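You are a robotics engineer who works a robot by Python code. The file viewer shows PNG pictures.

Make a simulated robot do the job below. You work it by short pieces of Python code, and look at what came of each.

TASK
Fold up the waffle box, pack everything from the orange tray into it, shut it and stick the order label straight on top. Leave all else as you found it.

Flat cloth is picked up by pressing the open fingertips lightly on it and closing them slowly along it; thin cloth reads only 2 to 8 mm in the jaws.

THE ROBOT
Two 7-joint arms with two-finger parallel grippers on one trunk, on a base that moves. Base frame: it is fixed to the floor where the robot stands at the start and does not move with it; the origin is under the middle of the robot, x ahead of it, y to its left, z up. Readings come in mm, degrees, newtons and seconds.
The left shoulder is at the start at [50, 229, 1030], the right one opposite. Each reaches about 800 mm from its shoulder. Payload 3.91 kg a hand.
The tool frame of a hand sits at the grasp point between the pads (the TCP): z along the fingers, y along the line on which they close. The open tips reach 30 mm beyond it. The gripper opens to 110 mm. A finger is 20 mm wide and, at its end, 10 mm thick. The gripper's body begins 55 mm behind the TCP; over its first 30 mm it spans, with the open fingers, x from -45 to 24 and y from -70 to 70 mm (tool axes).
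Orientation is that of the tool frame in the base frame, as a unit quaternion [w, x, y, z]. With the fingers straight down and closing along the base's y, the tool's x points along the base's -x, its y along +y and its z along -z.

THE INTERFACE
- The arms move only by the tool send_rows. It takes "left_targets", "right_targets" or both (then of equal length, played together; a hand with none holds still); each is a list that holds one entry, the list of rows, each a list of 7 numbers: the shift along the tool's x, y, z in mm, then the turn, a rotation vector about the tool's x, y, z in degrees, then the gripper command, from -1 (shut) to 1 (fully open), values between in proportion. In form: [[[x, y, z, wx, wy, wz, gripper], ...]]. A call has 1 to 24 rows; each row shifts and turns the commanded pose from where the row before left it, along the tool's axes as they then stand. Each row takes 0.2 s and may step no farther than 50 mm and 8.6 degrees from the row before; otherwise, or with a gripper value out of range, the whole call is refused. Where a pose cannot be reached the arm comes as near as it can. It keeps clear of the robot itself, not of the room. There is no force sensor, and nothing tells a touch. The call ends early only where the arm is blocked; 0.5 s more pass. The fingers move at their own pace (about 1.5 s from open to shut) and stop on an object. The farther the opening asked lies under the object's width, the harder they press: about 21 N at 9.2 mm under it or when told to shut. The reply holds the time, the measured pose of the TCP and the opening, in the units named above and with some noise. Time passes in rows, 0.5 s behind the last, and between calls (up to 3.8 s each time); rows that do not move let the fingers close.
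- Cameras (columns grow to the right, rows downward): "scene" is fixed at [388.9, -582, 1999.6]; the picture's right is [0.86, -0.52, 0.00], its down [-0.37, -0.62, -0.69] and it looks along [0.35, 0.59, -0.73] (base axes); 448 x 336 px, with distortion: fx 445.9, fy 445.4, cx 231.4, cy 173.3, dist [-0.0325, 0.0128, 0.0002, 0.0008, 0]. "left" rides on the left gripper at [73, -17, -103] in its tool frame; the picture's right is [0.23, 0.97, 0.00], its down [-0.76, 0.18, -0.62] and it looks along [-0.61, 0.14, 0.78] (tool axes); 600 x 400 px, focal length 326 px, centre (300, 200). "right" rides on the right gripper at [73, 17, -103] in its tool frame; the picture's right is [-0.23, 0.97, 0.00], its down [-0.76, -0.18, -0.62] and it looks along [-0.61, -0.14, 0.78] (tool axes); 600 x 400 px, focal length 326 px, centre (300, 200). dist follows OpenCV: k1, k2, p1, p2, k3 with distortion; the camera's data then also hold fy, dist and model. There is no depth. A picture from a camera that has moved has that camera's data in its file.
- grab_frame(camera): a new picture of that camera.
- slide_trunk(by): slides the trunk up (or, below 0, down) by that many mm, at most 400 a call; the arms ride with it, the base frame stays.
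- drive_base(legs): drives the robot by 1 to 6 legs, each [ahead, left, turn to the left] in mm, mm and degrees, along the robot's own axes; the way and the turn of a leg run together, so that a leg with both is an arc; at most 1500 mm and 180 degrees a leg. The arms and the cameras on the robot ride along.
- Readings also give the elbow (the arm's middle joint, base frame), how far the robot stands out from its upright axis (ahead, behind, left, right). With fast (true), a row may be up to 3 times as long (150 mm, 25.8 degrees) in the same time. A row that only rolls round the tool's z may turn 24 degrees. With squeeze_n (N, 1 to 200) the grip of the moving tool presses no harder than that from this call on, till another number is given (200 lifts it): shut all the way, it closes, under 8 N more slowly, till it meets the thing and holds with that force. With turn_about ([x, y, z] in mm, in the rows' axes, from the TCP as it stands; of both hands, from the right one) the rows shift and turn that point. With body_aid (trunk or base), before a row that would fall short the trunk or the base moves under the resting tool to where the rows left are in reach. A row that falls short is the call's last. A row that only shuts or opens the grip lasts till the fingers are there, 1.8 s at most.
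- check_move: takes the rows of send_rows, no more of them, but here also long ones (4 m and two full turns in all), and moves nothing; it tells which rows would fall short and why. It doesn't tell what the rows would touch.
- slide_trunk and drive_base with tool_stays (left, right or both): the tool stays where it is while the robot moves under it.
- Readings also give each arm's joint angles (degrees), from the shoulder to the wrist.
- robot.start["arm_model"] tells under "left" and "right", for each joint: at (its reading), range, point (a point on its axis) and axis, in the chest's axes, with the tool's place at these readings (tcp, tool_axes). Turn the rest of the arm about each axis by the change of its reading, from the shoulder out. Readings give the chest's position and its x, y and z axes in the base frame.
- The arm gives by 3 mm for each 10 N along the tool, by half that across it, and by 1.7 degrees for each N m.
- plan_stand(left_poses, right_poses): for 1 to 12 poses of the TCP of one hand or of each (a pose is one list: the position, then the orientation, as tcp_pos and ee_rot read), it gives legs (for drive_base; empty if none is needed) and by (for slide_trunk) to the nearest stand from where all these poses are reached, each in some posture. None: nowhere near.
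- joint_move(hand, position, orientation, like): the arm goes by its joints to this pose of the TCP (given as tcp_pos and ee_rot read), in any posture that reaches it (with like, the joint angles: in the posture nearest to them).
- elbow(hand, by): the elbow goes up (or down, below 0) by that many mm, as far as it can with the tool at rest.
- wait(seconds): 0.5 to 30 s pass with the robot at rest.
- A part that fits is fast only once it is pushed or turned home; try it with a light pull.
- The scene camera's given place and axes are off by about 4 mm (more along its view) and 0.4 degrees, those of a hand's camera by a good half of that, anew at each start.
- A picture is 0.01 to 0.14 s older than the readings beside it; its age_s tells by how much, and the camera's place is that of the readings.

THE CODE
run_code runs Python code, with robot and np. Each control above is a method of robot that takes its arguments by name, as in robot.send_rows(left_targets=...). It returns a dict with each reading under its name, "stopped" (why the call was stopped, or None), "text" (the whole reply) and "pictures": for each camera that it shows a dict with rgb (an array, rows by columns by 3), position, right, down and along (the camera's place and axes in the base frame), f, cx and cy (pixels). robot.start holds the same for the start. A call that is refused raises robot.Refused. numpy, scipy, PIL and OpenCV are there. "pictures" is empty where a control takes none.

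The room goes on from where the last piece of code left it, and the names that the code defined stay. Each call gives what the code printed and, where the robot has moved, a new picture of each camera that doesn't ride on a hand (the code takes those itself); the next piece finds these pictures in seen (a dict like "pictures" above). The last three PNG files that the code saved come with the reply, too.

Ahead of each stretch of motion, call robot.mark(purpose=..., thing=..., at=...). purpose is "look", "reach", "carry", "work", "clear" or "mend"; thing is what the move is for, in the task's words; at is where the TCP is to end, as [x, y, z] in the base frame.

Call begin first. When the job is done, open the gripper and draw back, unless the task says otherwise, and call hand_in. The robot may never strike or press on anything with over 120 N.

Request:
begin()

```text
The code runs in /workdir/runs/start0.
time_s: 0.0
left_tcp_pos: [327.8, 255.8, 1062.2]
left_ee_rot: [0.0, 0.0, 1.0, 0.0]
left_width: 110.2
left_joint angles: [-11.2, 130.3, 39.5, 116.0, -44.5, 90.9, -135.2]
left_elbow: [105.9, 458.3, 1231.3]
right_tcp_pos: [412.0, -60.0, 1042.8]
right_ee_rot: [0.0, 0.0, 1.0, 0.0]
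right_width: 110.0
right_joint angles: [102.5, 20.4, -67.9, 93.1, -75.5, 115.2, -101.8]
right_elbow: [340.5, -319.6, 1104.2]
trunk travel left (down, up): [-250.0, 253.0]
robot x, y, heading: [0.2, 0.1, -0.4]
stands out: [457.0, 295.0, 531.0, 387.0]
chest position: [0.7, 0.2, 1029.7]
chest axes: [[1.0, 0.0, 0.0], [0.0, 1.0, 0.0], [0.0, 0.0, 1.0]]
at 0 s; pictures: scene
```

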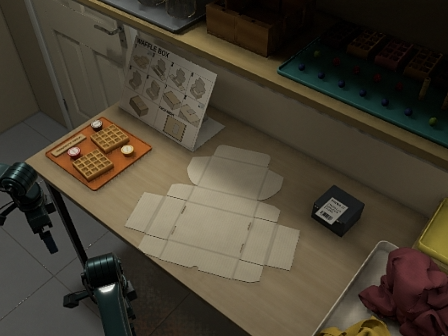

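```python
from PIL import Image
import cv2, json
print({k:v for k,v in robot.start.items() if k not in ('pictures','text')})
def save(p,name,s=2):
    im=Image.fromarray(p['rgb'])
    im=im.resize((im.width*s,im.height*s),Image.LANCZOS); im.save(name)
for c in ['scene','left','right']:
    r=robot.grab_frame(camera=c)
    p=r['pictures'][c]
    print(c,{k:v for k,v in p.items() if k!='rgb'})
    save(p,c+'.png',3 if c=='scene' else 2)
```

```text
{'stopped': None, 'time_s': 0.0, 'left_tcp_pos': [327.8, 255.8, 1062.2], 'left_ee_rot': [0.0, 0.0, 1.0, 0.0], 'left_width': 110.2, 'left_joint angles': [-11.2, 130.3, 39.5, 116.0, -44.5, 90.9, -135.2], 'left_elbow': [105.9, 458.3, 1231.3], 'right_tcp_pos': [412.0, -60.0, 1042.8], 'right_ee_rot': [0.0, 0.0, 1.0, 0.0], 'right_width': 110.0, 'right_joint angles': [102.5, 20.4, -67.9, 93.1, -75.5, 115.2, -101.8], 'right_elbow': [340.5, -319.6, 1104.2], 'trunk travel left (down, up)': [-250.0, 253.0], 'robot x, y, heading': [0.2, 0.1, -0.4], 'stands out': [457.0, 295.0, 531.0, 387.0], 'chest position': [0.7, 0.2, 1029.7], 'chest axes': [[1.0, 0.0, 0.0], [0.0, 1.0, 0.0], [0.0, 0.0, 1.0]], 'arm_model': {'left': {'at': [-11.18, 130.31, 39.54, 115.96, -44.46, 90.91, -135.24], 'range': [[-66.0, 170.0], [-23.0, 147.0], [-147.0, 147.0], [2.0, 144.0], [-164.0, 164.0], [-115.0, 115.0], [-172.0, 172.0]], 'point': [[50.0, 164.6, 0.0], [50.0, 229.0, 0.0], [61.7, 299.9, 59.0], [105.9, 457.1, 203.3], [183.8, 399.6, 219.1], [328.6, 256.0, 222.3], [328.6, 256.0, 167.3]], 'axis': [[0.0, -1.0, 0.0], [0.981, 0.0, -0.1939], [-0.1254, -0.7625, -0.6347], [0.5105, 0.499, -0.7003], [-0.7099, 0.7041, -0.0158], [0.7042, 0.71, 0.0], [0.0, 0.0, 1.0]], 'slides': [False, False, False, False, False, False, False], 'tcp': [328.6, 256.0, 32.3], 'tool_axes': [[-1.0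, 0.0, 0.0], [0.0, 1.0, 0.0], [0.0, 0.0, -1.0]]}, 'right': {'at': [102.5, 20.42, -67.93, 93.11, -75.53, 115.16, -101.75], 'range': [[-66.0, 170.0], [-23.0, 147.0], [-147.0, 147.0], [2.0, 144.0], [-164.0, 164.0], [-115.0, 115.0], [-172.0, 172.0]], 'point': [[50.0, -164.6, 0.0], [50.0, -229.0, 0.0], [135.1, -261.4, 18.9], [338.3, -319.8, 71.6], [374.5, -240.7, 116.9], [412.1, -60.0, 203.7], [412.1, -60.0, 148.7]], 'axis': [[0.0, -1.0, 0.0], [0.2164, 0.0, -0.9763], [0.9149, -0.3489, 0.2028], [-0.3285, -0.3521, 0.8764], [0.1843, 0.8862, 0.4251], [-0.979, 0.2037, -0.0001], [0.0, -0.0001, -1.0]], 'slides': [False, False, False, False, False, False, False], 'tcp': [412.2, -60.0, 13.7], 'tool_axes': [[-1.0, 0.0, 0.0], [0.0, 1.0, -0.0001], [0.0, -0.0001, -1.0]]}}}
scene {'position': array([ 388.9, -582. , 1999.6]), 'right': array([ 0.857 , -0.5153,  0.    ]), 'down': array([-0.3737, -0.6216, -0.6884]), 'along': array([ 0.3547,  0.59  , -0.7253]), 'f': 445.9, 'cx': 231.4, 'cy': 173.3, 'fy': 445.4, 'dist': array([-0.0325,  0.0128,  0.0002,  0.0008,  0.    ]), 'model': 'radial', 'age_s': 0.105}
left {'position': array([ 254.2,  238.8, 1165.7]), 'right': array([-2.260e-01,  9.741e-01, -4.000e-04]), 'down': array([0.7618, 0.177 , 0.6232]), 'along': array([ 0.6072,  0.1405, -0.7821]), 'f': 326.3, 'cx': 300.0, 'cy': 200.0, 'age_s': 0.105}
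right {'position': array([ 338.9,  -41.7, 1147.2]), 'right': array([ 0.2278,  0.9738, -0.0019]), 'down': array([ 0.7615, -0.1769,  0.6236]), 'along': array([ 0.6068, -0.1435, -0.7818]), 'f': 326.3, 'cx': 300.0, 'cy': 200.0, 'age_s': 0.126}
at 0 s; pictures: scene.png, left.png, right.png
```

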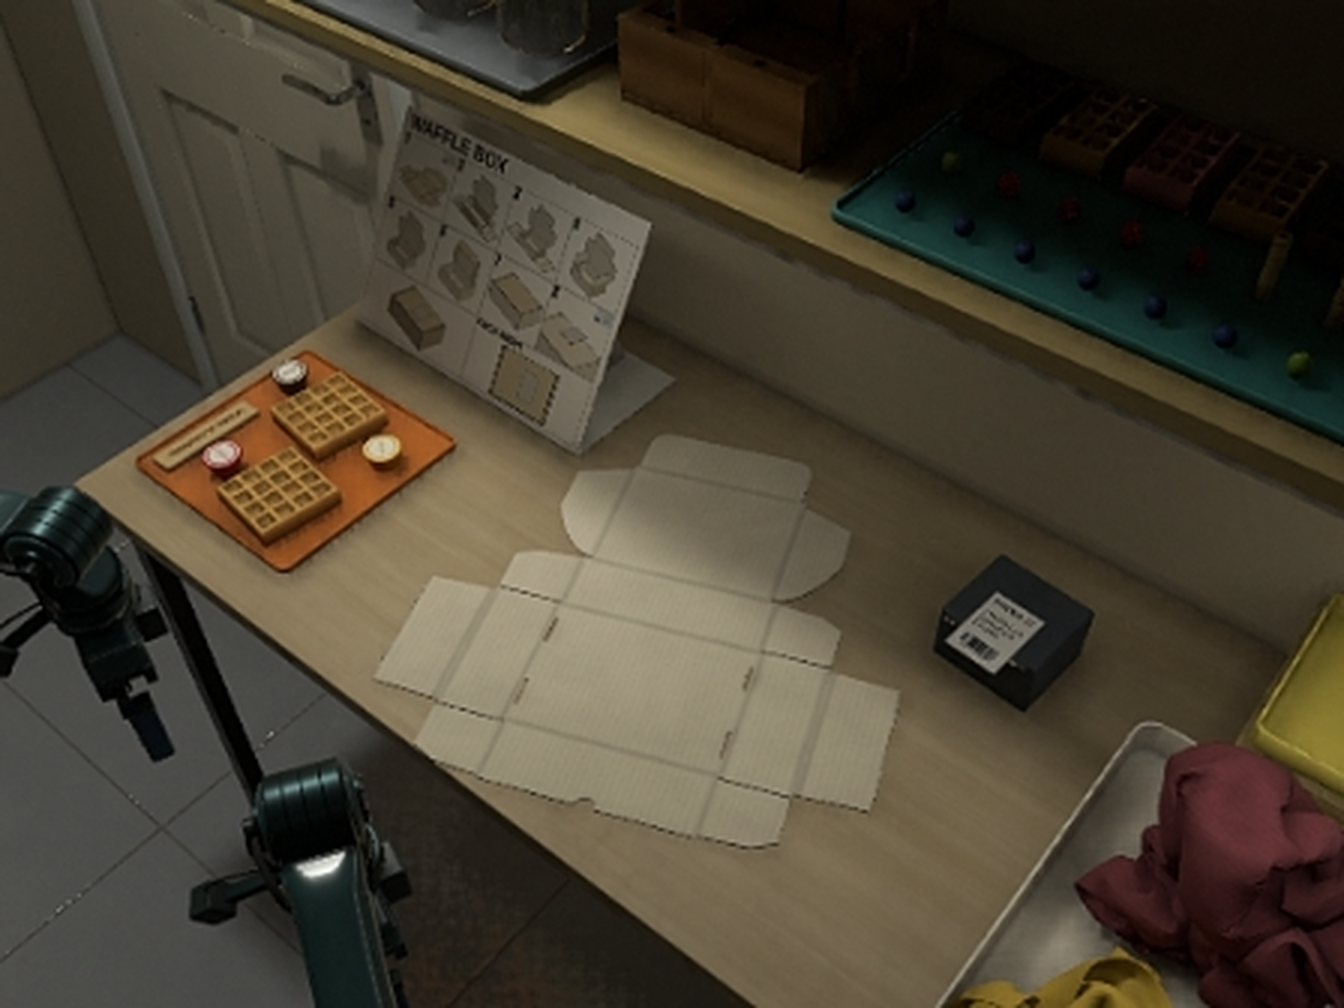

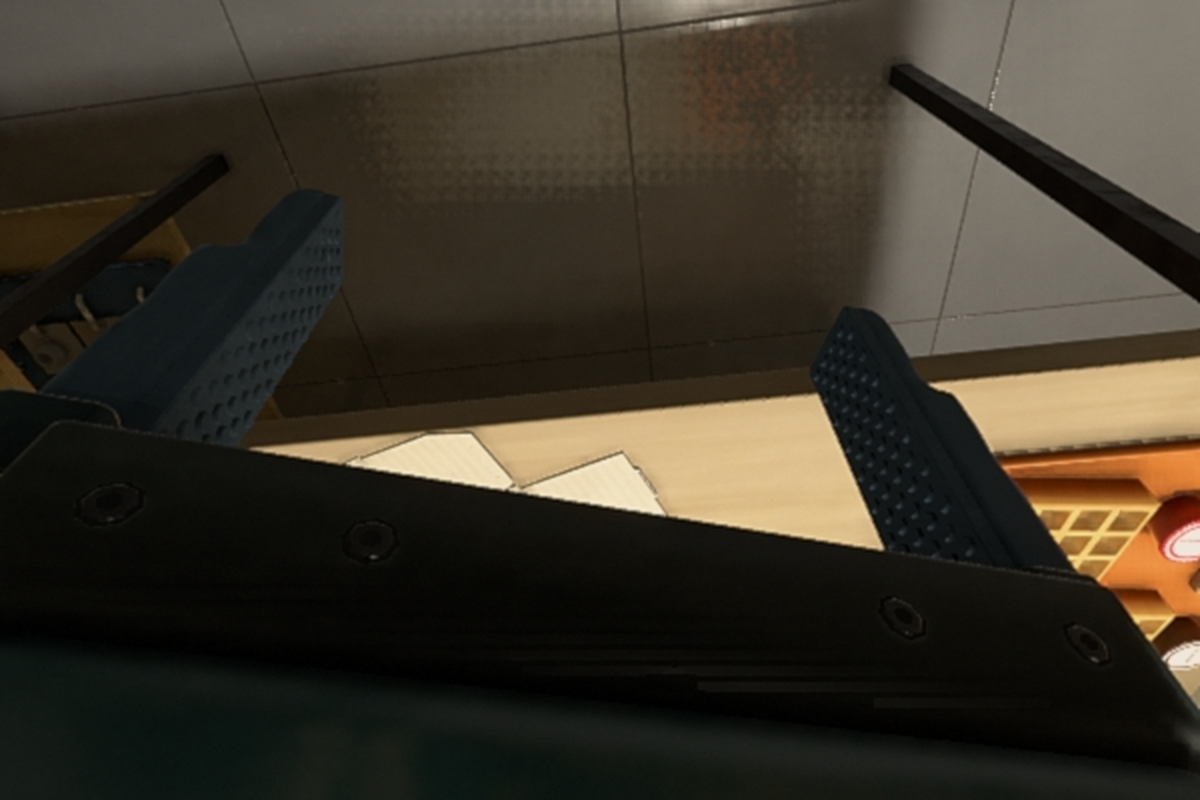

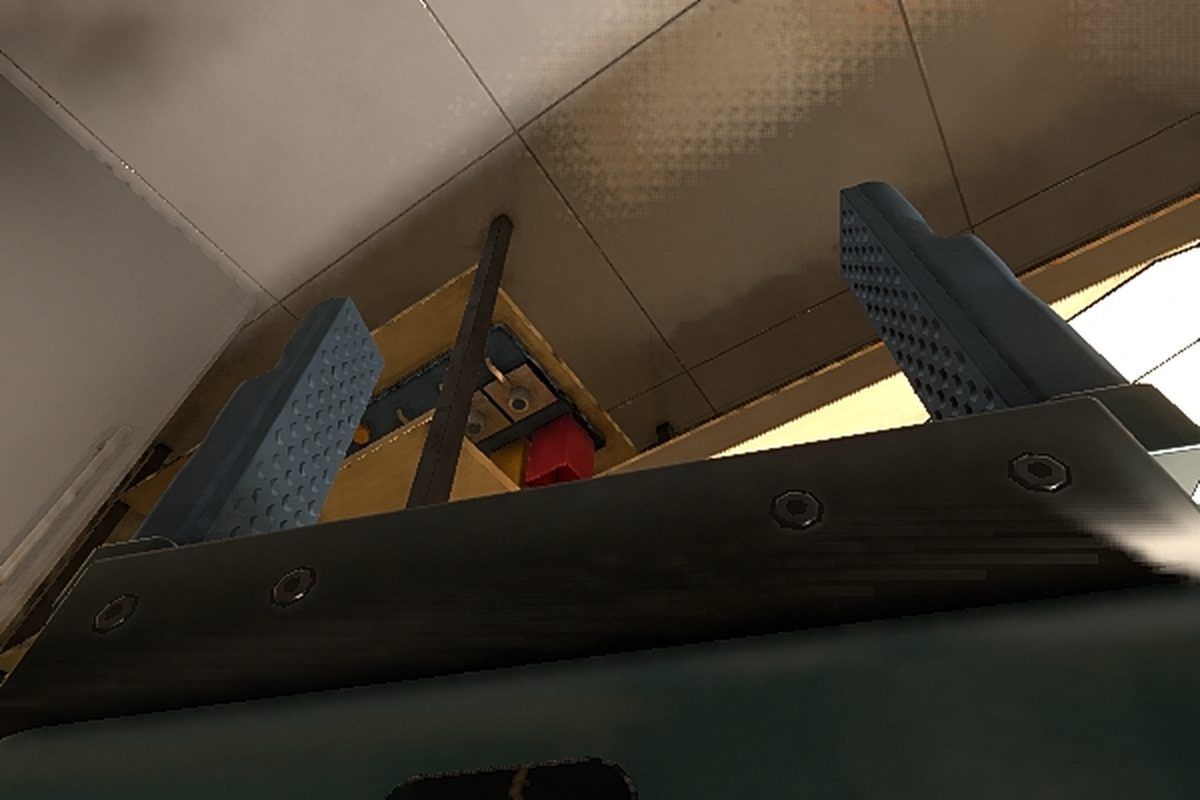

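```python
def stack(c,n=8):
    ps=[robot.grab_frame(camera=c)['pictures'][c] for i in range(n)]
    p=dict(ps[-1]); p['rgb']=np.mean([q['rgb'].astype(float) for q in ps],0).astype(np.uint8)
    return p
def crop(p,box,name,s=6,gain=1.0,grid=0):
    a=p['rgb'] if isinstance(p,dict) else p
    x0,y0,x1,y1=box
    c=np.clip(a[y0:y1,x0:x1].astype(float)*gain,0,255).astype(np.uint8)
    c=cv2.resize(c,None,fx=s,fy=s,interpolation=cv2.INTER_CUBIC)
    if grid:
        for x in range((x0//grid+1)*grid,x1,grid):
            X=int((x-x0+.5)*s); cv2.line(c,(X,0),(X,8),(0,255,255),1); cv2.putText(c,str(x),(X-12,20),0,0.4,(0,255,255),1)
        for y in range((y0//grid+1)*grid,y1,grid):
            Y=int((y-y0+.5)*s); cv2.line(c,(0,Y),(8,Y),(0,255,255),1); cv2.putText(c,str(y),(10,Y+4),0,0.4,(0,255,255),1)
    Image.fromarray(c).save(name)
S0=stack('scene',12); L0=stack('left',3); R0=stack('right',3)
crop(S0,(110,25,230,160),'a.png',8,1.8)
crop(S0,(115,135,310,295),'b.png',7,1.4,10)
crop(S0,(35,105,165,200),'c.png',9,1.4,10)
```

```text
at 0 s; pictures: a.png, b.png, c.png
```

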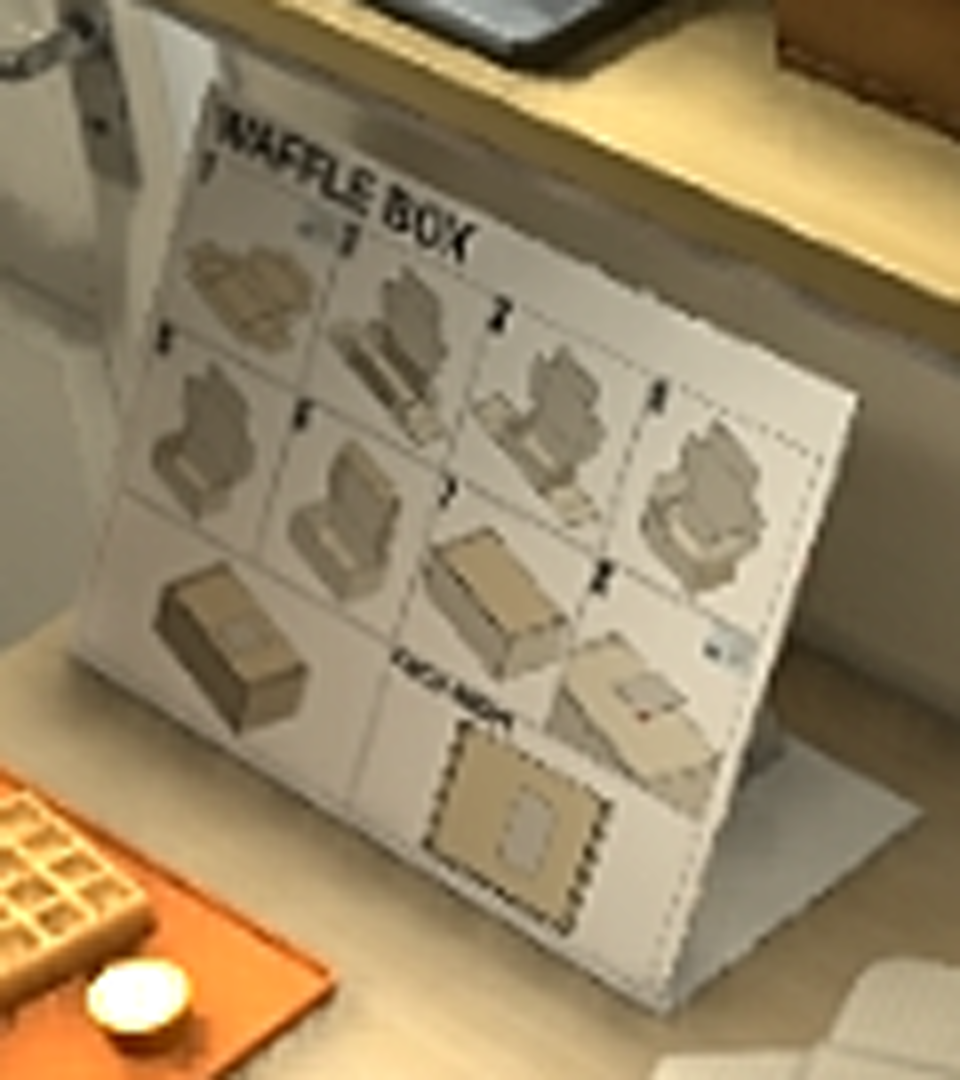

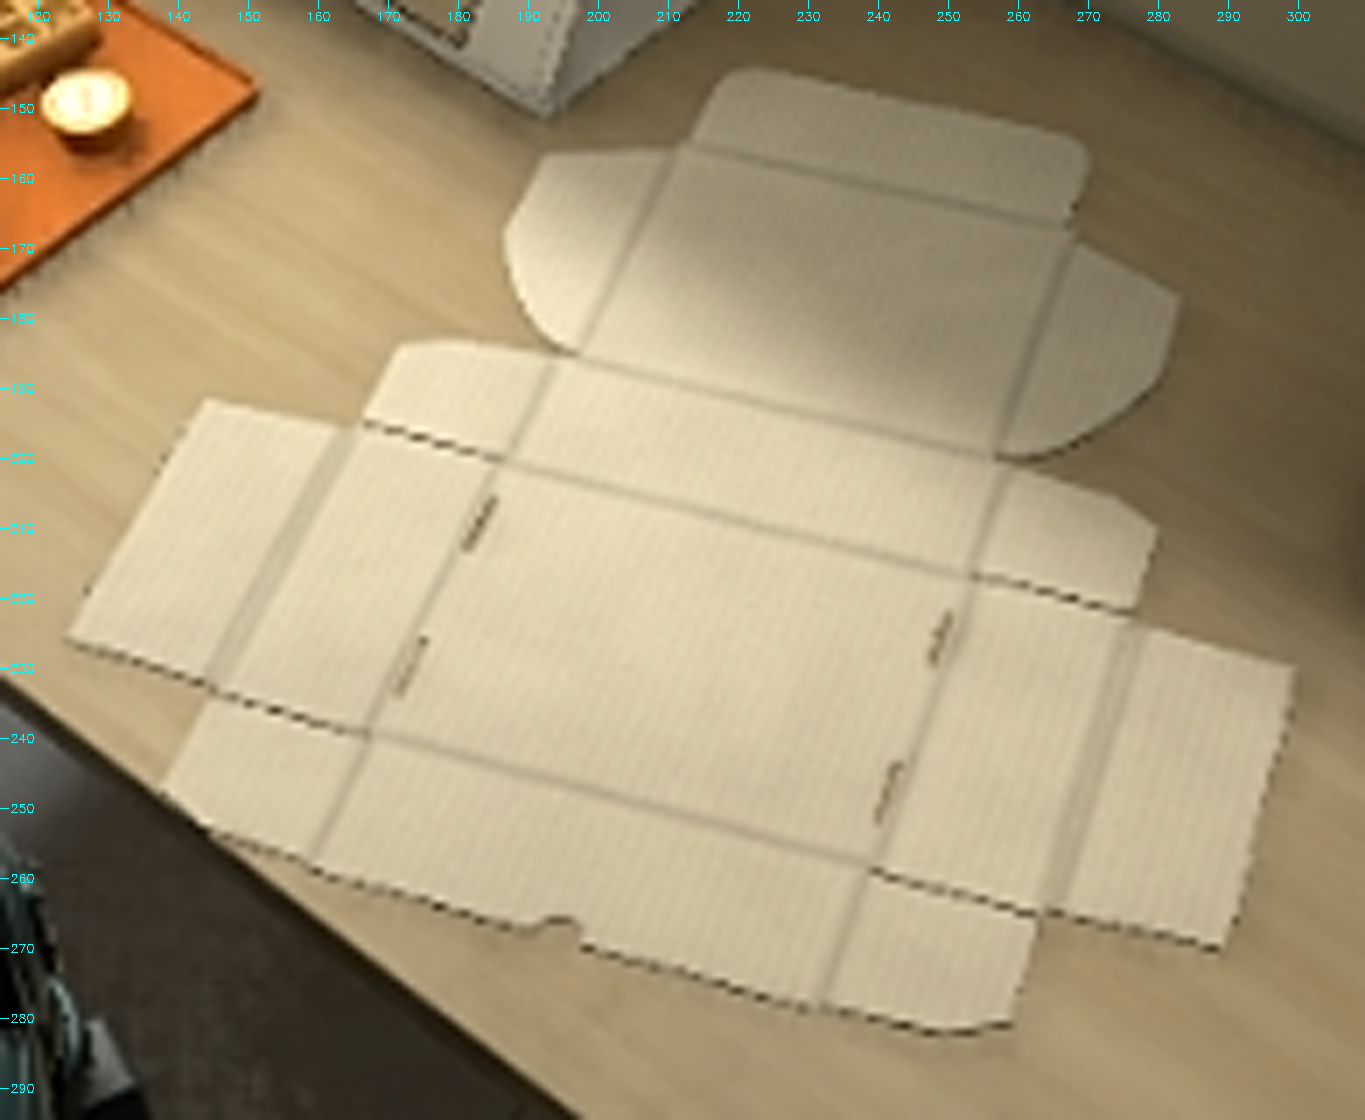

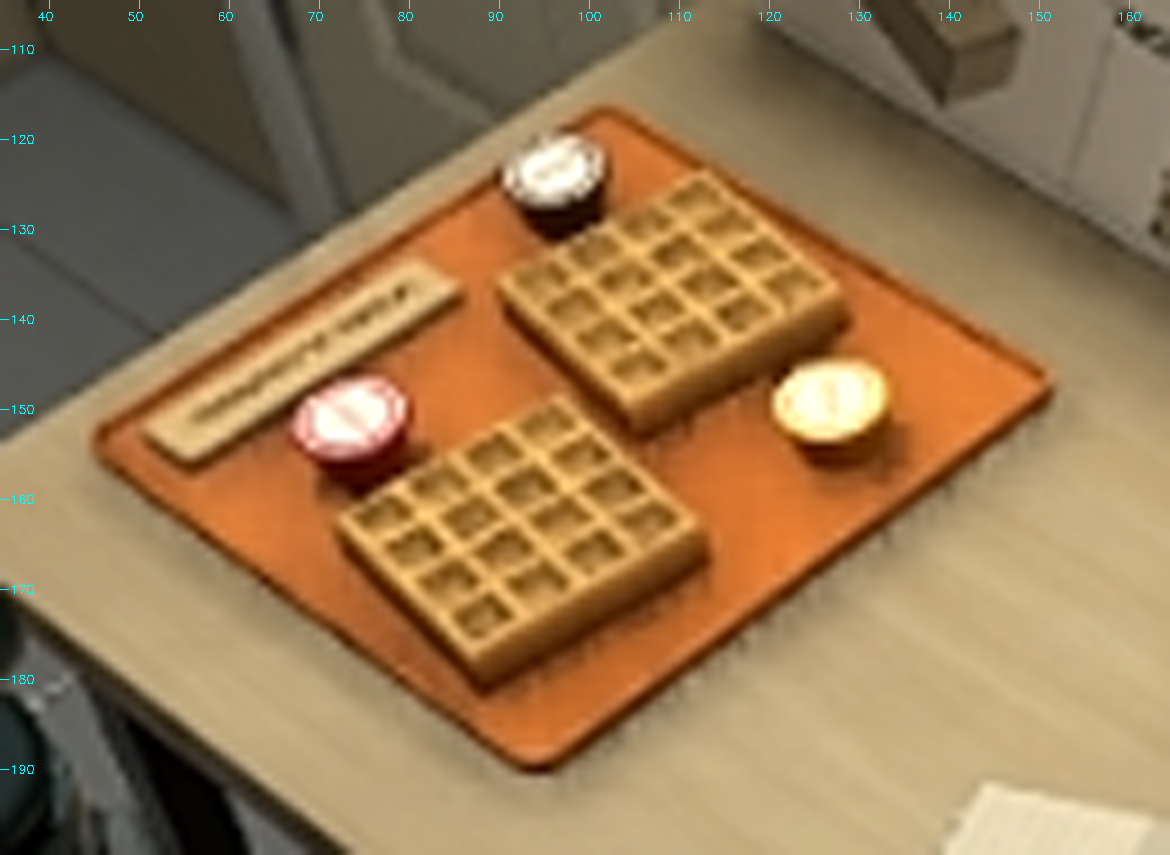

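```python
def ray(p,u,v):
    f=p['f']; fy=p.get('fy',f)
    if 'dist' in p:
        K=np.array([[f,0,p['cx']],[0,fy,p['cy']],[0,0,1]])
        x,y=cv2.undistortPoints(np.array([[[u,v]]],float),K,np.array(p['dist']))[0,0]
    else: x,y=(u-p['cx'])/f,(v-p['cy'])/fy
    d=np.array(p['along'])+x*np.array(p['right'])+y*np.array(p['down'])
    return np.array(p['position'],float),d/np.linalg.norm(d)
def onz(p,u,v,z):
    o,d=ray(p,u,v); return o+d*(z-o[2])/d[2]
def proj(p,P):
    P=np.atleast_2d(np.array(P,float))-p['position']
    z=P@p['along']; x=P@p['right']/z; y=P@p['down']/z
    if 'dist' in p:
        k1,k2,p1,p2,k3=p['dist']; r2=x*x+y*y; s=1+k1*r2+k2*r2*r2+k3*r2**3
        x,y=x*s+2*p1*x*y+p2*(r2+2*x*x), y*s+p1*(r2+2*y*y)+2*p2*x*y
    return np.stack([x*p['f']+p['cx'],y*p.get('fy',p['f'])+p['cy']],1)
def tri(obs):
    A=np.zeros((3,3));b=np.zeros(3);rs=[]
    for p,u,v in obs:
        o,d=ray(p,u,v);M=np.eye(3)-np.outer(d,d);A+=M;b+=M@o;rs.append((o,M))
    X=np.linalg.solve(A,b); return X.round(1),[round(float(np.linalg.norm(M@(X-o))),1) for o,M in rs]
print(tri([(S0,124,225.7),(L0,311,226)]))
print(tri([(S0,144,233),(L0,258,244)]))
print(tri([(S0,137.5,248),(L0,235,216)]))
crop(L0,(150,180,400,280),'a.png',5,1.0,10)
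crop(R0,(400,80,600,260),'b.png',5,1.0,10)
def rect(p,z,xr,yr,name,s=2,gain=1.3,g=50):
    xs=np.arange(xr[1],xr[0],-1/s); ys=np.arange(yr[1],yr[0],-1/s)
    X,Y=np.meshgrid(xs,ys,indexing='ij')
    uv=proj(p,np.stack([X.ravel(),Y.ravel(),np.full(X.size,z)],1)).astype(np.float32)
    im=cv2.remap(p['rgb'],uv[:,0].reshape(X.shape),uv[:,1].reshape(X.shape),cv2.INTER_CUBIC)
    im=np.clip(im*gain,0,255).astype(np.uint8).copy()
    for x in range(int(np.ceil(xr[0]/g))*g,xr[1],g):
        r=int((xr[1]-x)*s); cv2.putText(im,str(x),(2,r+4),0,0.4,(0,255,255),1)
        for y in range(int(np.ceil(yr[0]/g))*g,yr[1],g):
            c=int((yr[1]-y)*s); cv2.drawMarker(im,(c,r),(0,120,255),0,7,1)
    for y in range(int(np.ceil(yr[0]/g))*g,yr[1],g):
        c=int((yr[1]-y)*s); cv2.putText(im,str(y),(c-12,12),0,0.4,(0,255,255),1)
    Image.fromarray(im).save(name); return im
```

```text
(array([533.4, 320. , 859.9]), [3.6, 3.6])
(array([575.9, 257.7, 865.1]), [3.2, 3.2])
(array([537.8, 221.8, 859.2]), [2.2, 2.2])
at 0 s; pictures: a.png, b.png
```

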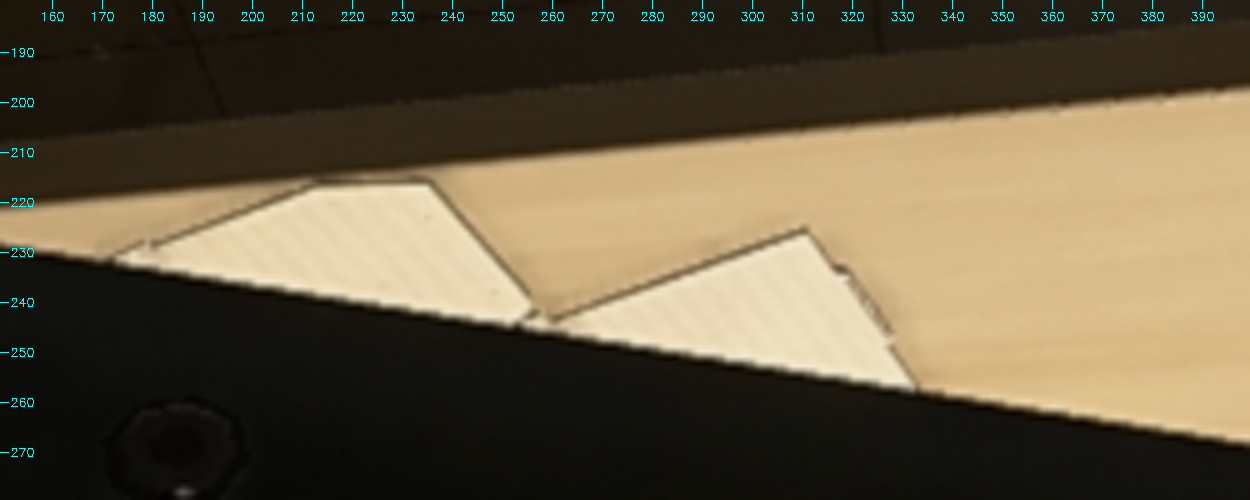

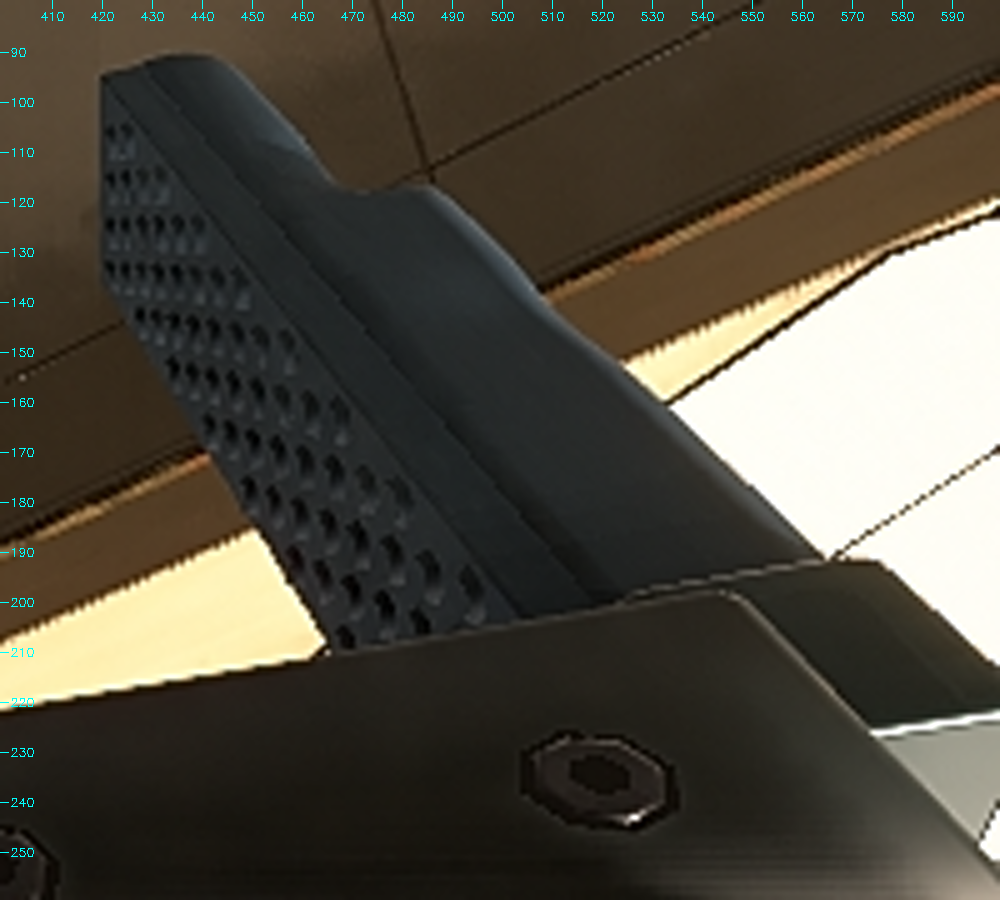

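```python
rect(S0,862,(450,1150),(-450,750),'a.png',1.2)
rect(S0,862,(500,1080),(-200,360),'b.png',2)
print(tri([(L0,212,216),(R0,578,131)]))
```

```text
(array([545.8, 191.5, 853.3]), [1.2, 1.2])
at 0 s; pictures: a.png, b.png
```

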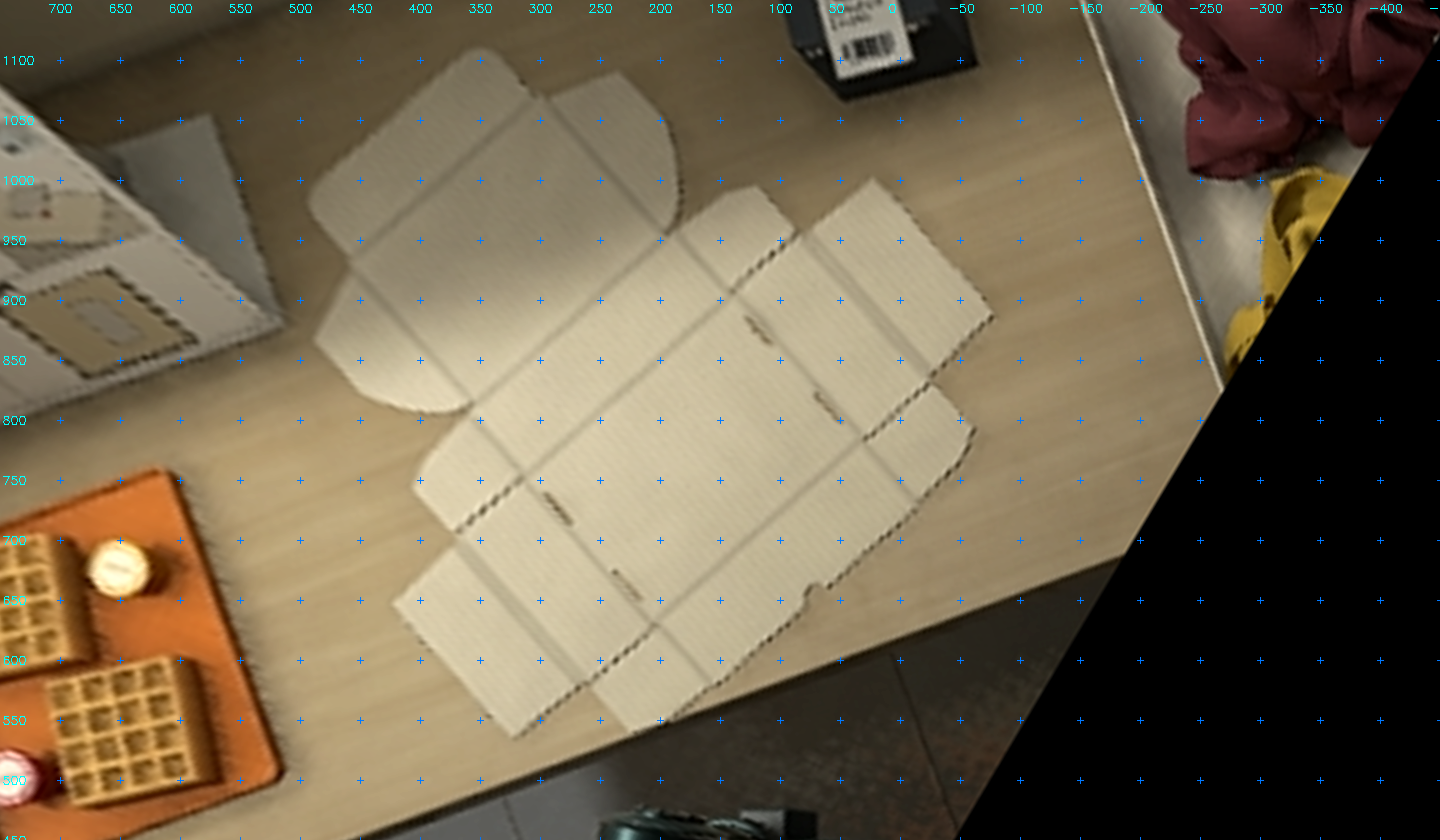

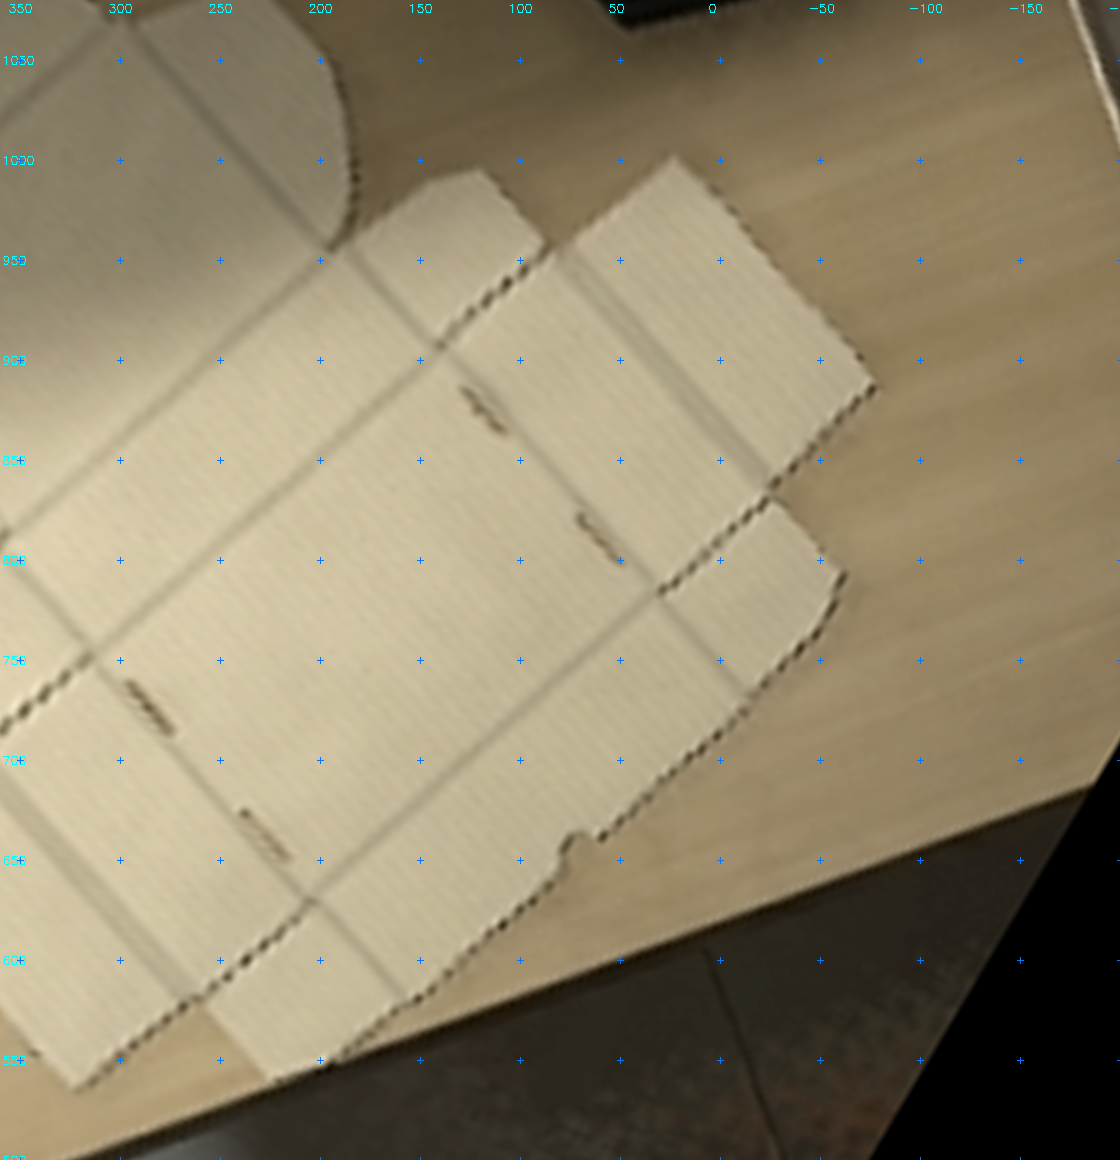

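```python
g=S0['rgb'].astype(float).sum(2)
pts=[]
for u in list(range(45,128,4))+list(range(165,250,4)):
    v0=int(round(231+(u-115)*(295-231)/(198-115)))
    if v0>328: continue
    col=g[v0-6:v0+7,u]; d=-np.diff(col); i=d.argmax()
    if 0<i<len(d)-1:
        w=np.clip(d[i-1:i+2],0,None); vv=v0-6+0.5+(w*np.arange(i-1,i+2)).sum()/w.sum()
        pts.append(onz(S0,u,vv,860))
pts=np.array(pts); k=np.polyfit(pts[:,1],pts[:,0],1); print(k,np.degrees(np.arctan(-k[0])),np.std(pts[:,0]-np.polyval(k,pts[:,1])))
TH=np.arctan(-k[0]); et=np.array([np.cos(TH),np.sin(TH),0]); es=np.array([-np.sin(TH),np.cos(TH),0])
print('edge t',(pts@et).mean())
for z in (1100,1150,1200,1250,1300,1350):
    print(z,[ (round(onz(S0,u,v,z)@et),round(onz(S0,u,v,z)@es)) for u,v in [(130,29),(280,92),(447,166)]])
print('wall',[ (round(onz(S0,u,v,860)@et),round(onz(S0,u,v,860)@es)) for u,v in [(215,108),(310,157),(420,214)]])
def rect2(p,z,o,th,xr,yr,name,s=2,gain=1.3,g=50):
    ex=np.array([np.cos(th),np.sin(th),0]); ey=np.array([-np.sin(th),np.cos(th),0])
    xs=np.arange(xr[1],xr[0],-1/s); ys=np.arange(yr[1],yr[0],-1/s)
    X,Y=np.meshgrid(xs,ys,indexing='ij')
    P=np.array([o[0],o[1],z])+X.ravel()[:,None]*ex+Y.ravel()[:,None]*ey
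    uv=proj(p,P).astype(np.float32)
    uv[((P-p['position'])@p['along'])<1]=-100
    im=cv2.remap(p['rgb'],uv[:,0].reshape(X.shape),uv[:,1].reshape(X.shape),cv2.INTER_CUBIC)
    im=np.clip(im*gain,0,255).astype(np.uint8).copy()
    for x in range(int(np.ceil(xr[0]/g))*g,xr[1],g):
        r=int((xr[1]-x)*s); cv2.putText(im,str(x),(2,r+4),0,0.4,(0,255,255),1)
        for y in range(int(np.ceil(yr[0]/g))*g,yr[1],g):
            c=int((yr[1]-y)*s); cv2.drawMarker(im,(c,r),(0,120,255),0,7,1)
    for y in range(int(np.ceil(yr[0]/g))*g,yr[1],g):
        c=int((yr[1]-y)*s); cv2.putText(im,str(y),(c-12,12),0,0.4,(0,255,255),1)
    if name: Image.fromarray(im).save(name)
    return im
rect2(S0,862,(768,172),np.radians(41.5),(-180,400),(-290,290),'a.png',2)
rect2(S0,860,(0,0),TH,(500,1300),(-650,650),'b.png',1.1,g=100)
crop(S0,(300,175,375,245),'c.png',12,1.8,10)
```

```text
[-3.69070348e-01  6.20340043e+02] 20.25760831892827 0.12997697926375323
edge t 581.9691366735339
1100 [(1202, 678), (1227, -38), (1235, -607)]
1150 [(1144, 603), (1168, -73), (1176, -611)]
1200 [(1086, 527), (1109, -109), (1116, -615)]
1250 [(1028, 452), (1050, -145), (1056, -619)]
1300 [(971, 376), (990, -181), (997, -623)]
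1350 [(913, 301), (931, -216), (937, -627)]
wall [(1253, 280), (1251, -177), (1249, -598)]
at 0 s; pictures: a.png, b.png, c.png
```

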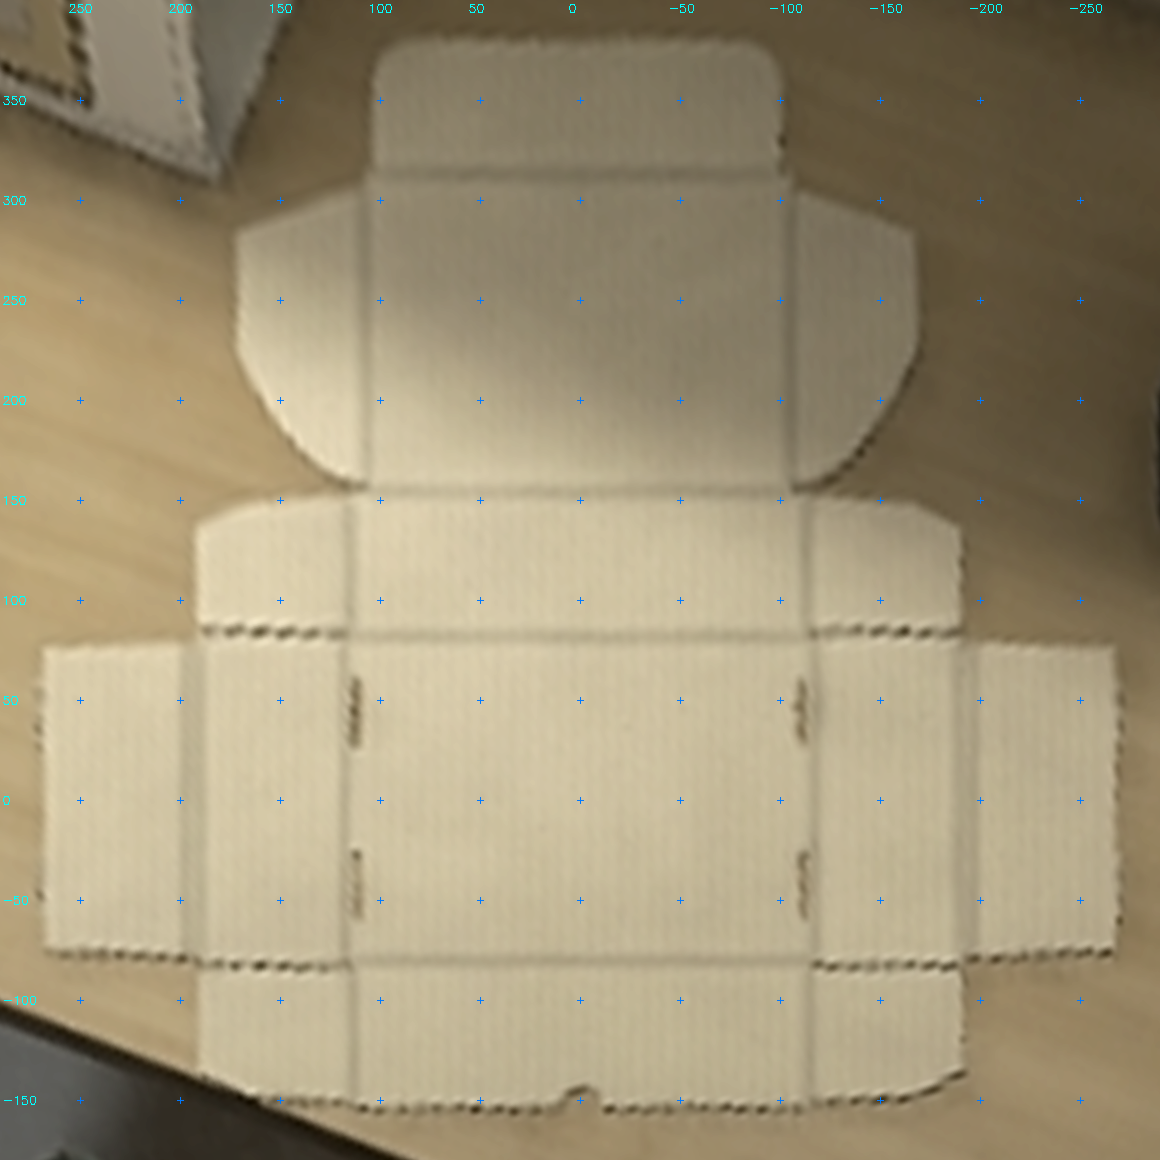

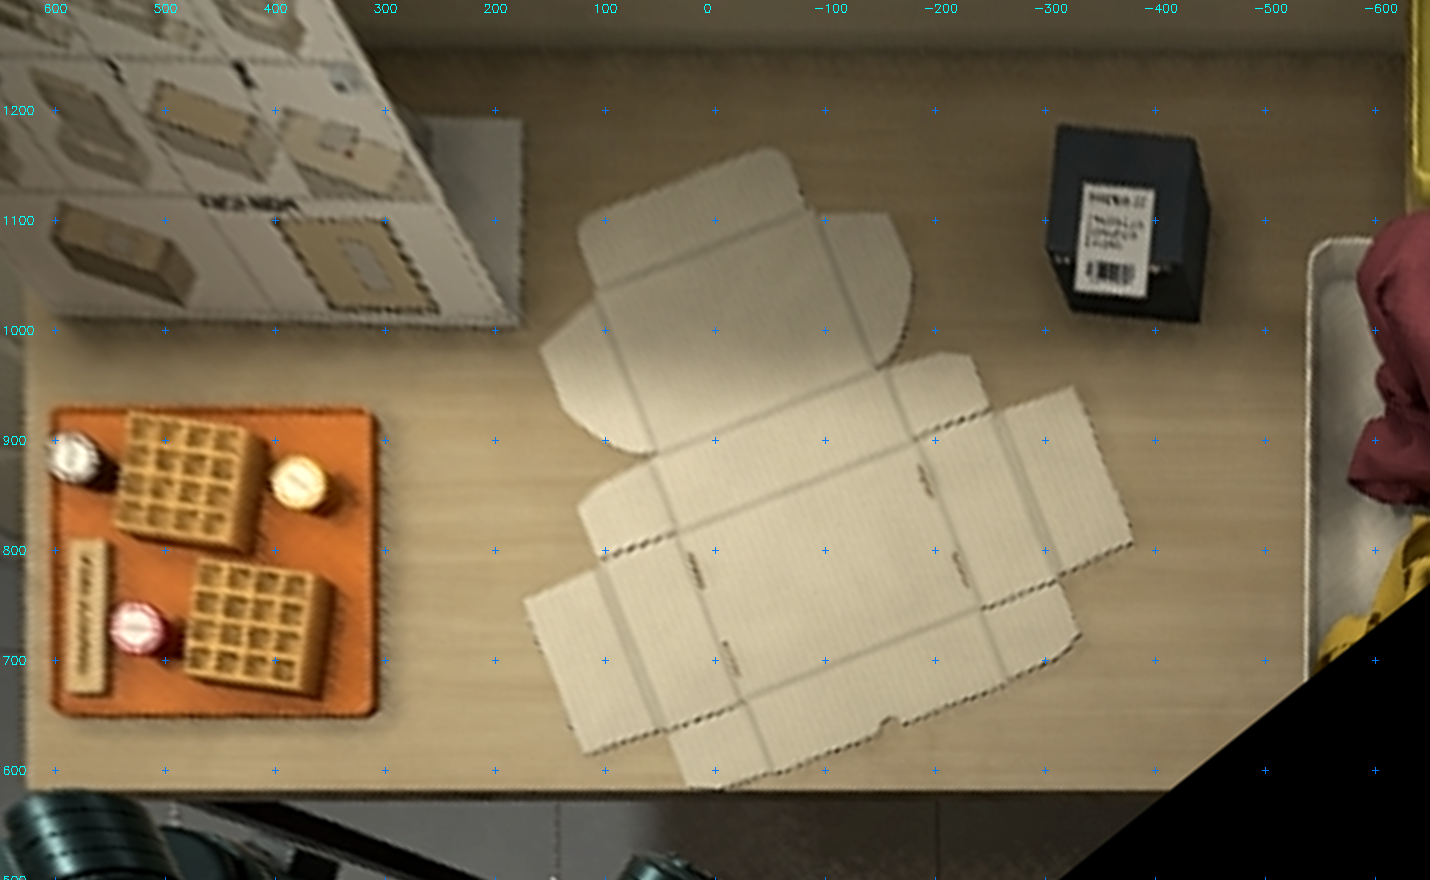

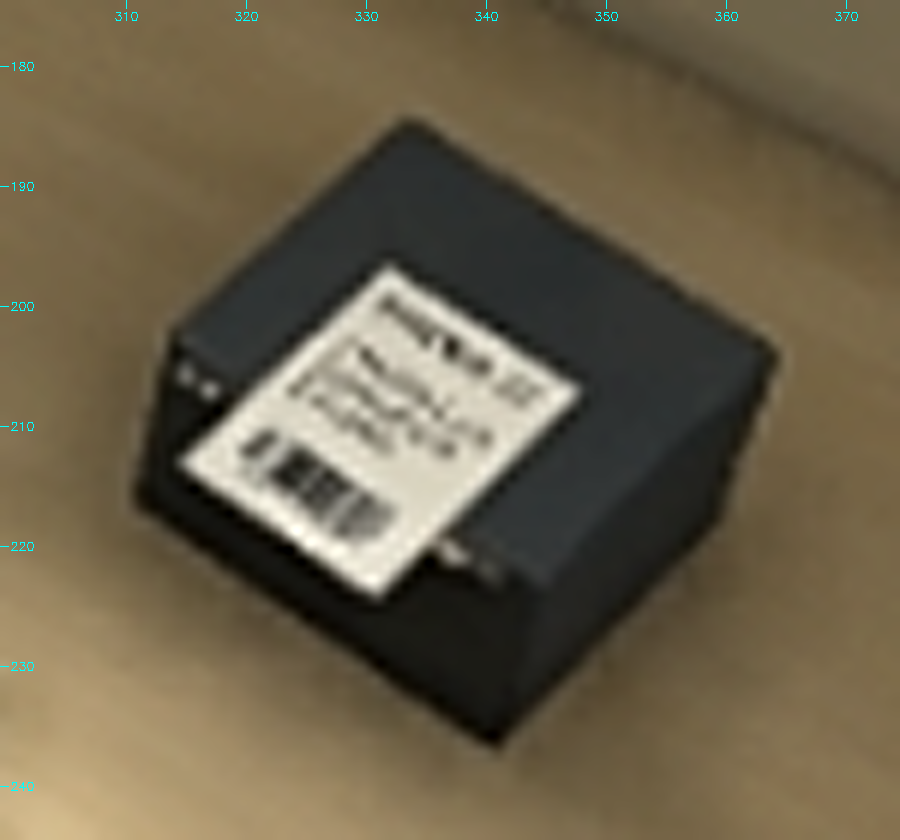

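```python
from scipy.spatial.transform import Rotation as Rot, Slerp
RT=Rot.from_euler('z',TH).as_matrix()   # table axes in base
def T2B(p): return RT@np.array(p,float)
def B2T(p): return RT.T@np.array(p,float)
def q2R(q): return Rot.from_quat([q[1],q[2],q[3],q[0]]).as_matrix()
def R2q(R):
    x,y,z,w=Rot.from_matrix(R).as_quat(); return [float(w),float(x),float(y),float(z)]
def meas(r,h): return B2T(r[h+'_tcp_pos']), RT.T@q2R(r[h+'_ee_rot'])
def leg_to(r,t,s,head):
    x,y,h=r['robot x, y, heading']; D=T2B([t,s,0])[:2]-np.array([x,y]); dh=np.radians(head-h)
    a=-(np.radians(h)+dh/2); d=np.array([[np.cos(a),-np.sin(a)],[np.sin(a),np.cos(a)]])@D/np.sinc(dh/2/np.pi)
    return [float(d[0]),float(d[1]),float(np.degrees(dh))]
lg=leg_to(robot.start,240,-100,np.degrees(TH)); print(lg)
robot.mark(purpose='reach',thing='waffle box',at=T2B([652,-160,1043]).tolist())
r=robot.drive_base(legs=[lg]); print(r['text'])
print(B2T(list(r['robot x, y, heading'][:2])+[0]),meas(r,'left'),meas(r,'right'))
L1=stack('left',3); R1=stack('right',3)
save(L1,'a.png'); save(R1,'b.png')
```

```text
[255.2062729801346, -55.713555434506205, 20.65760831892827]
time_s: 2.1
left_tcp_pos: [470.1, 345.5, 1061.7]
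left_ee_rot: [0.001, -0.181, 0.984, 0.0]
left_width: 110.2
left_joint angles: [-11.2, 130.3, 39.5, 116.0, -44.5, 90.9, -135.2]
left_elbow: [189.5, 453.6, 1234.5]
right_tcp_pos: [659.9, 79.4, 1043.6]
right_ee_rot: [0.0, -0.181, 0.983, 0.0]
right_width: 110.0
right_joint angles: [102.5, 20.4, -67.9, 93.1, -75.5, 115.2, -101.8]
right_elbow: [683.8, -191.9, 1101.2]
trunk travel left (down, up): [-250.0, 253.0]
robot x, y, heading: [255.6, -11.1, 21.0]
stands out: [457.0, 295.0, 531.0, 387.0]
chest position: [252.9, -11.0, 1029.2]
chest axes: [[0.9351, 0.3544, -0.0002], [-0.3544, 0.9351, 0.0], [0.0002, 0.0001, 1.0]]
[235.94667356 -98.9127759    0.        ] (array([ 560.64862235,  161.3610308 , 1061.7       ]), array([[-9.99945458e-01, -1.02567773e-02,  1.96960450e-03],
       [-1.02574690e-02,  9.99947332e-01, -3.41447325e-04],
       [-1.96599861e-03, -3.61631859e-04, -9.99998002e-01]])) (array([ 646.57371343, -153.99611391, 1043.6       ]), array([[-0.99994362, -0.0106191 ,  0.        ],
       [-0.0106191 ,  0.99994362,  0.        ],
       [ 0.        ,  0.        , -1.        ]]))
at 2 s; pictures: scene, a.png, b.png
```

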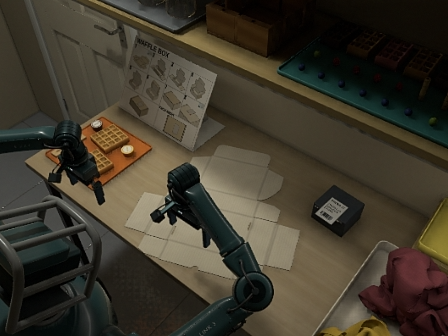

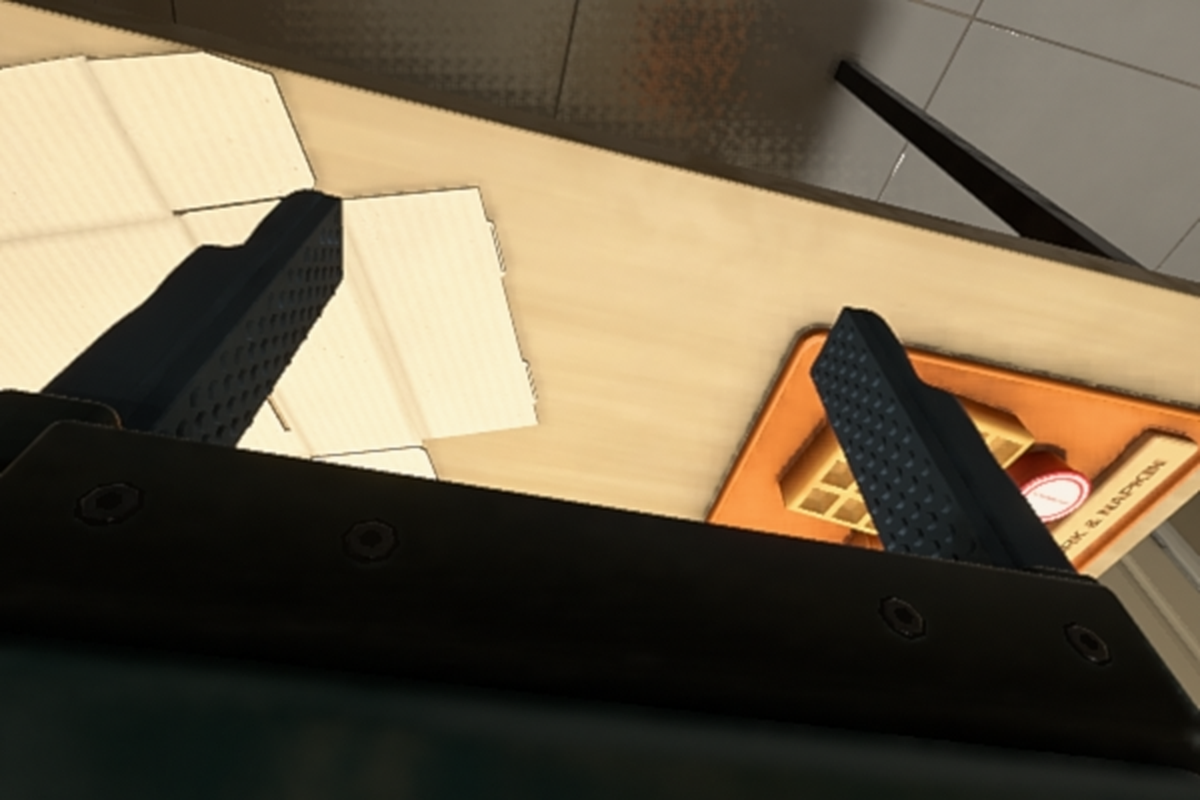

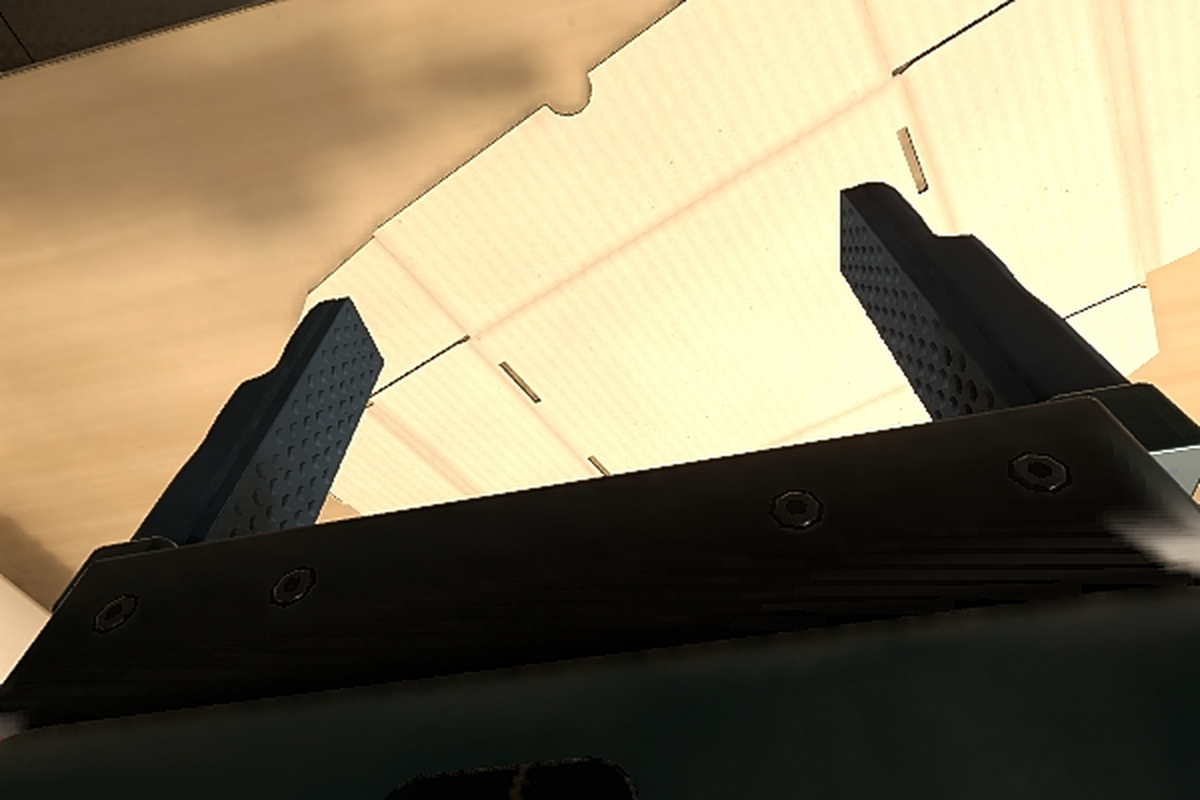

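```python
crop(L1,(20,10,290,250),'a.png',5,0.9,10)
crop(R1,(400,0,600,190),'b.png',6,0.9,10)
crop(R1,(140,20,340,250),'c.png',5,0.9,10)
```

```text
at 2 s; pictures: a.png, b.png, c.png
```

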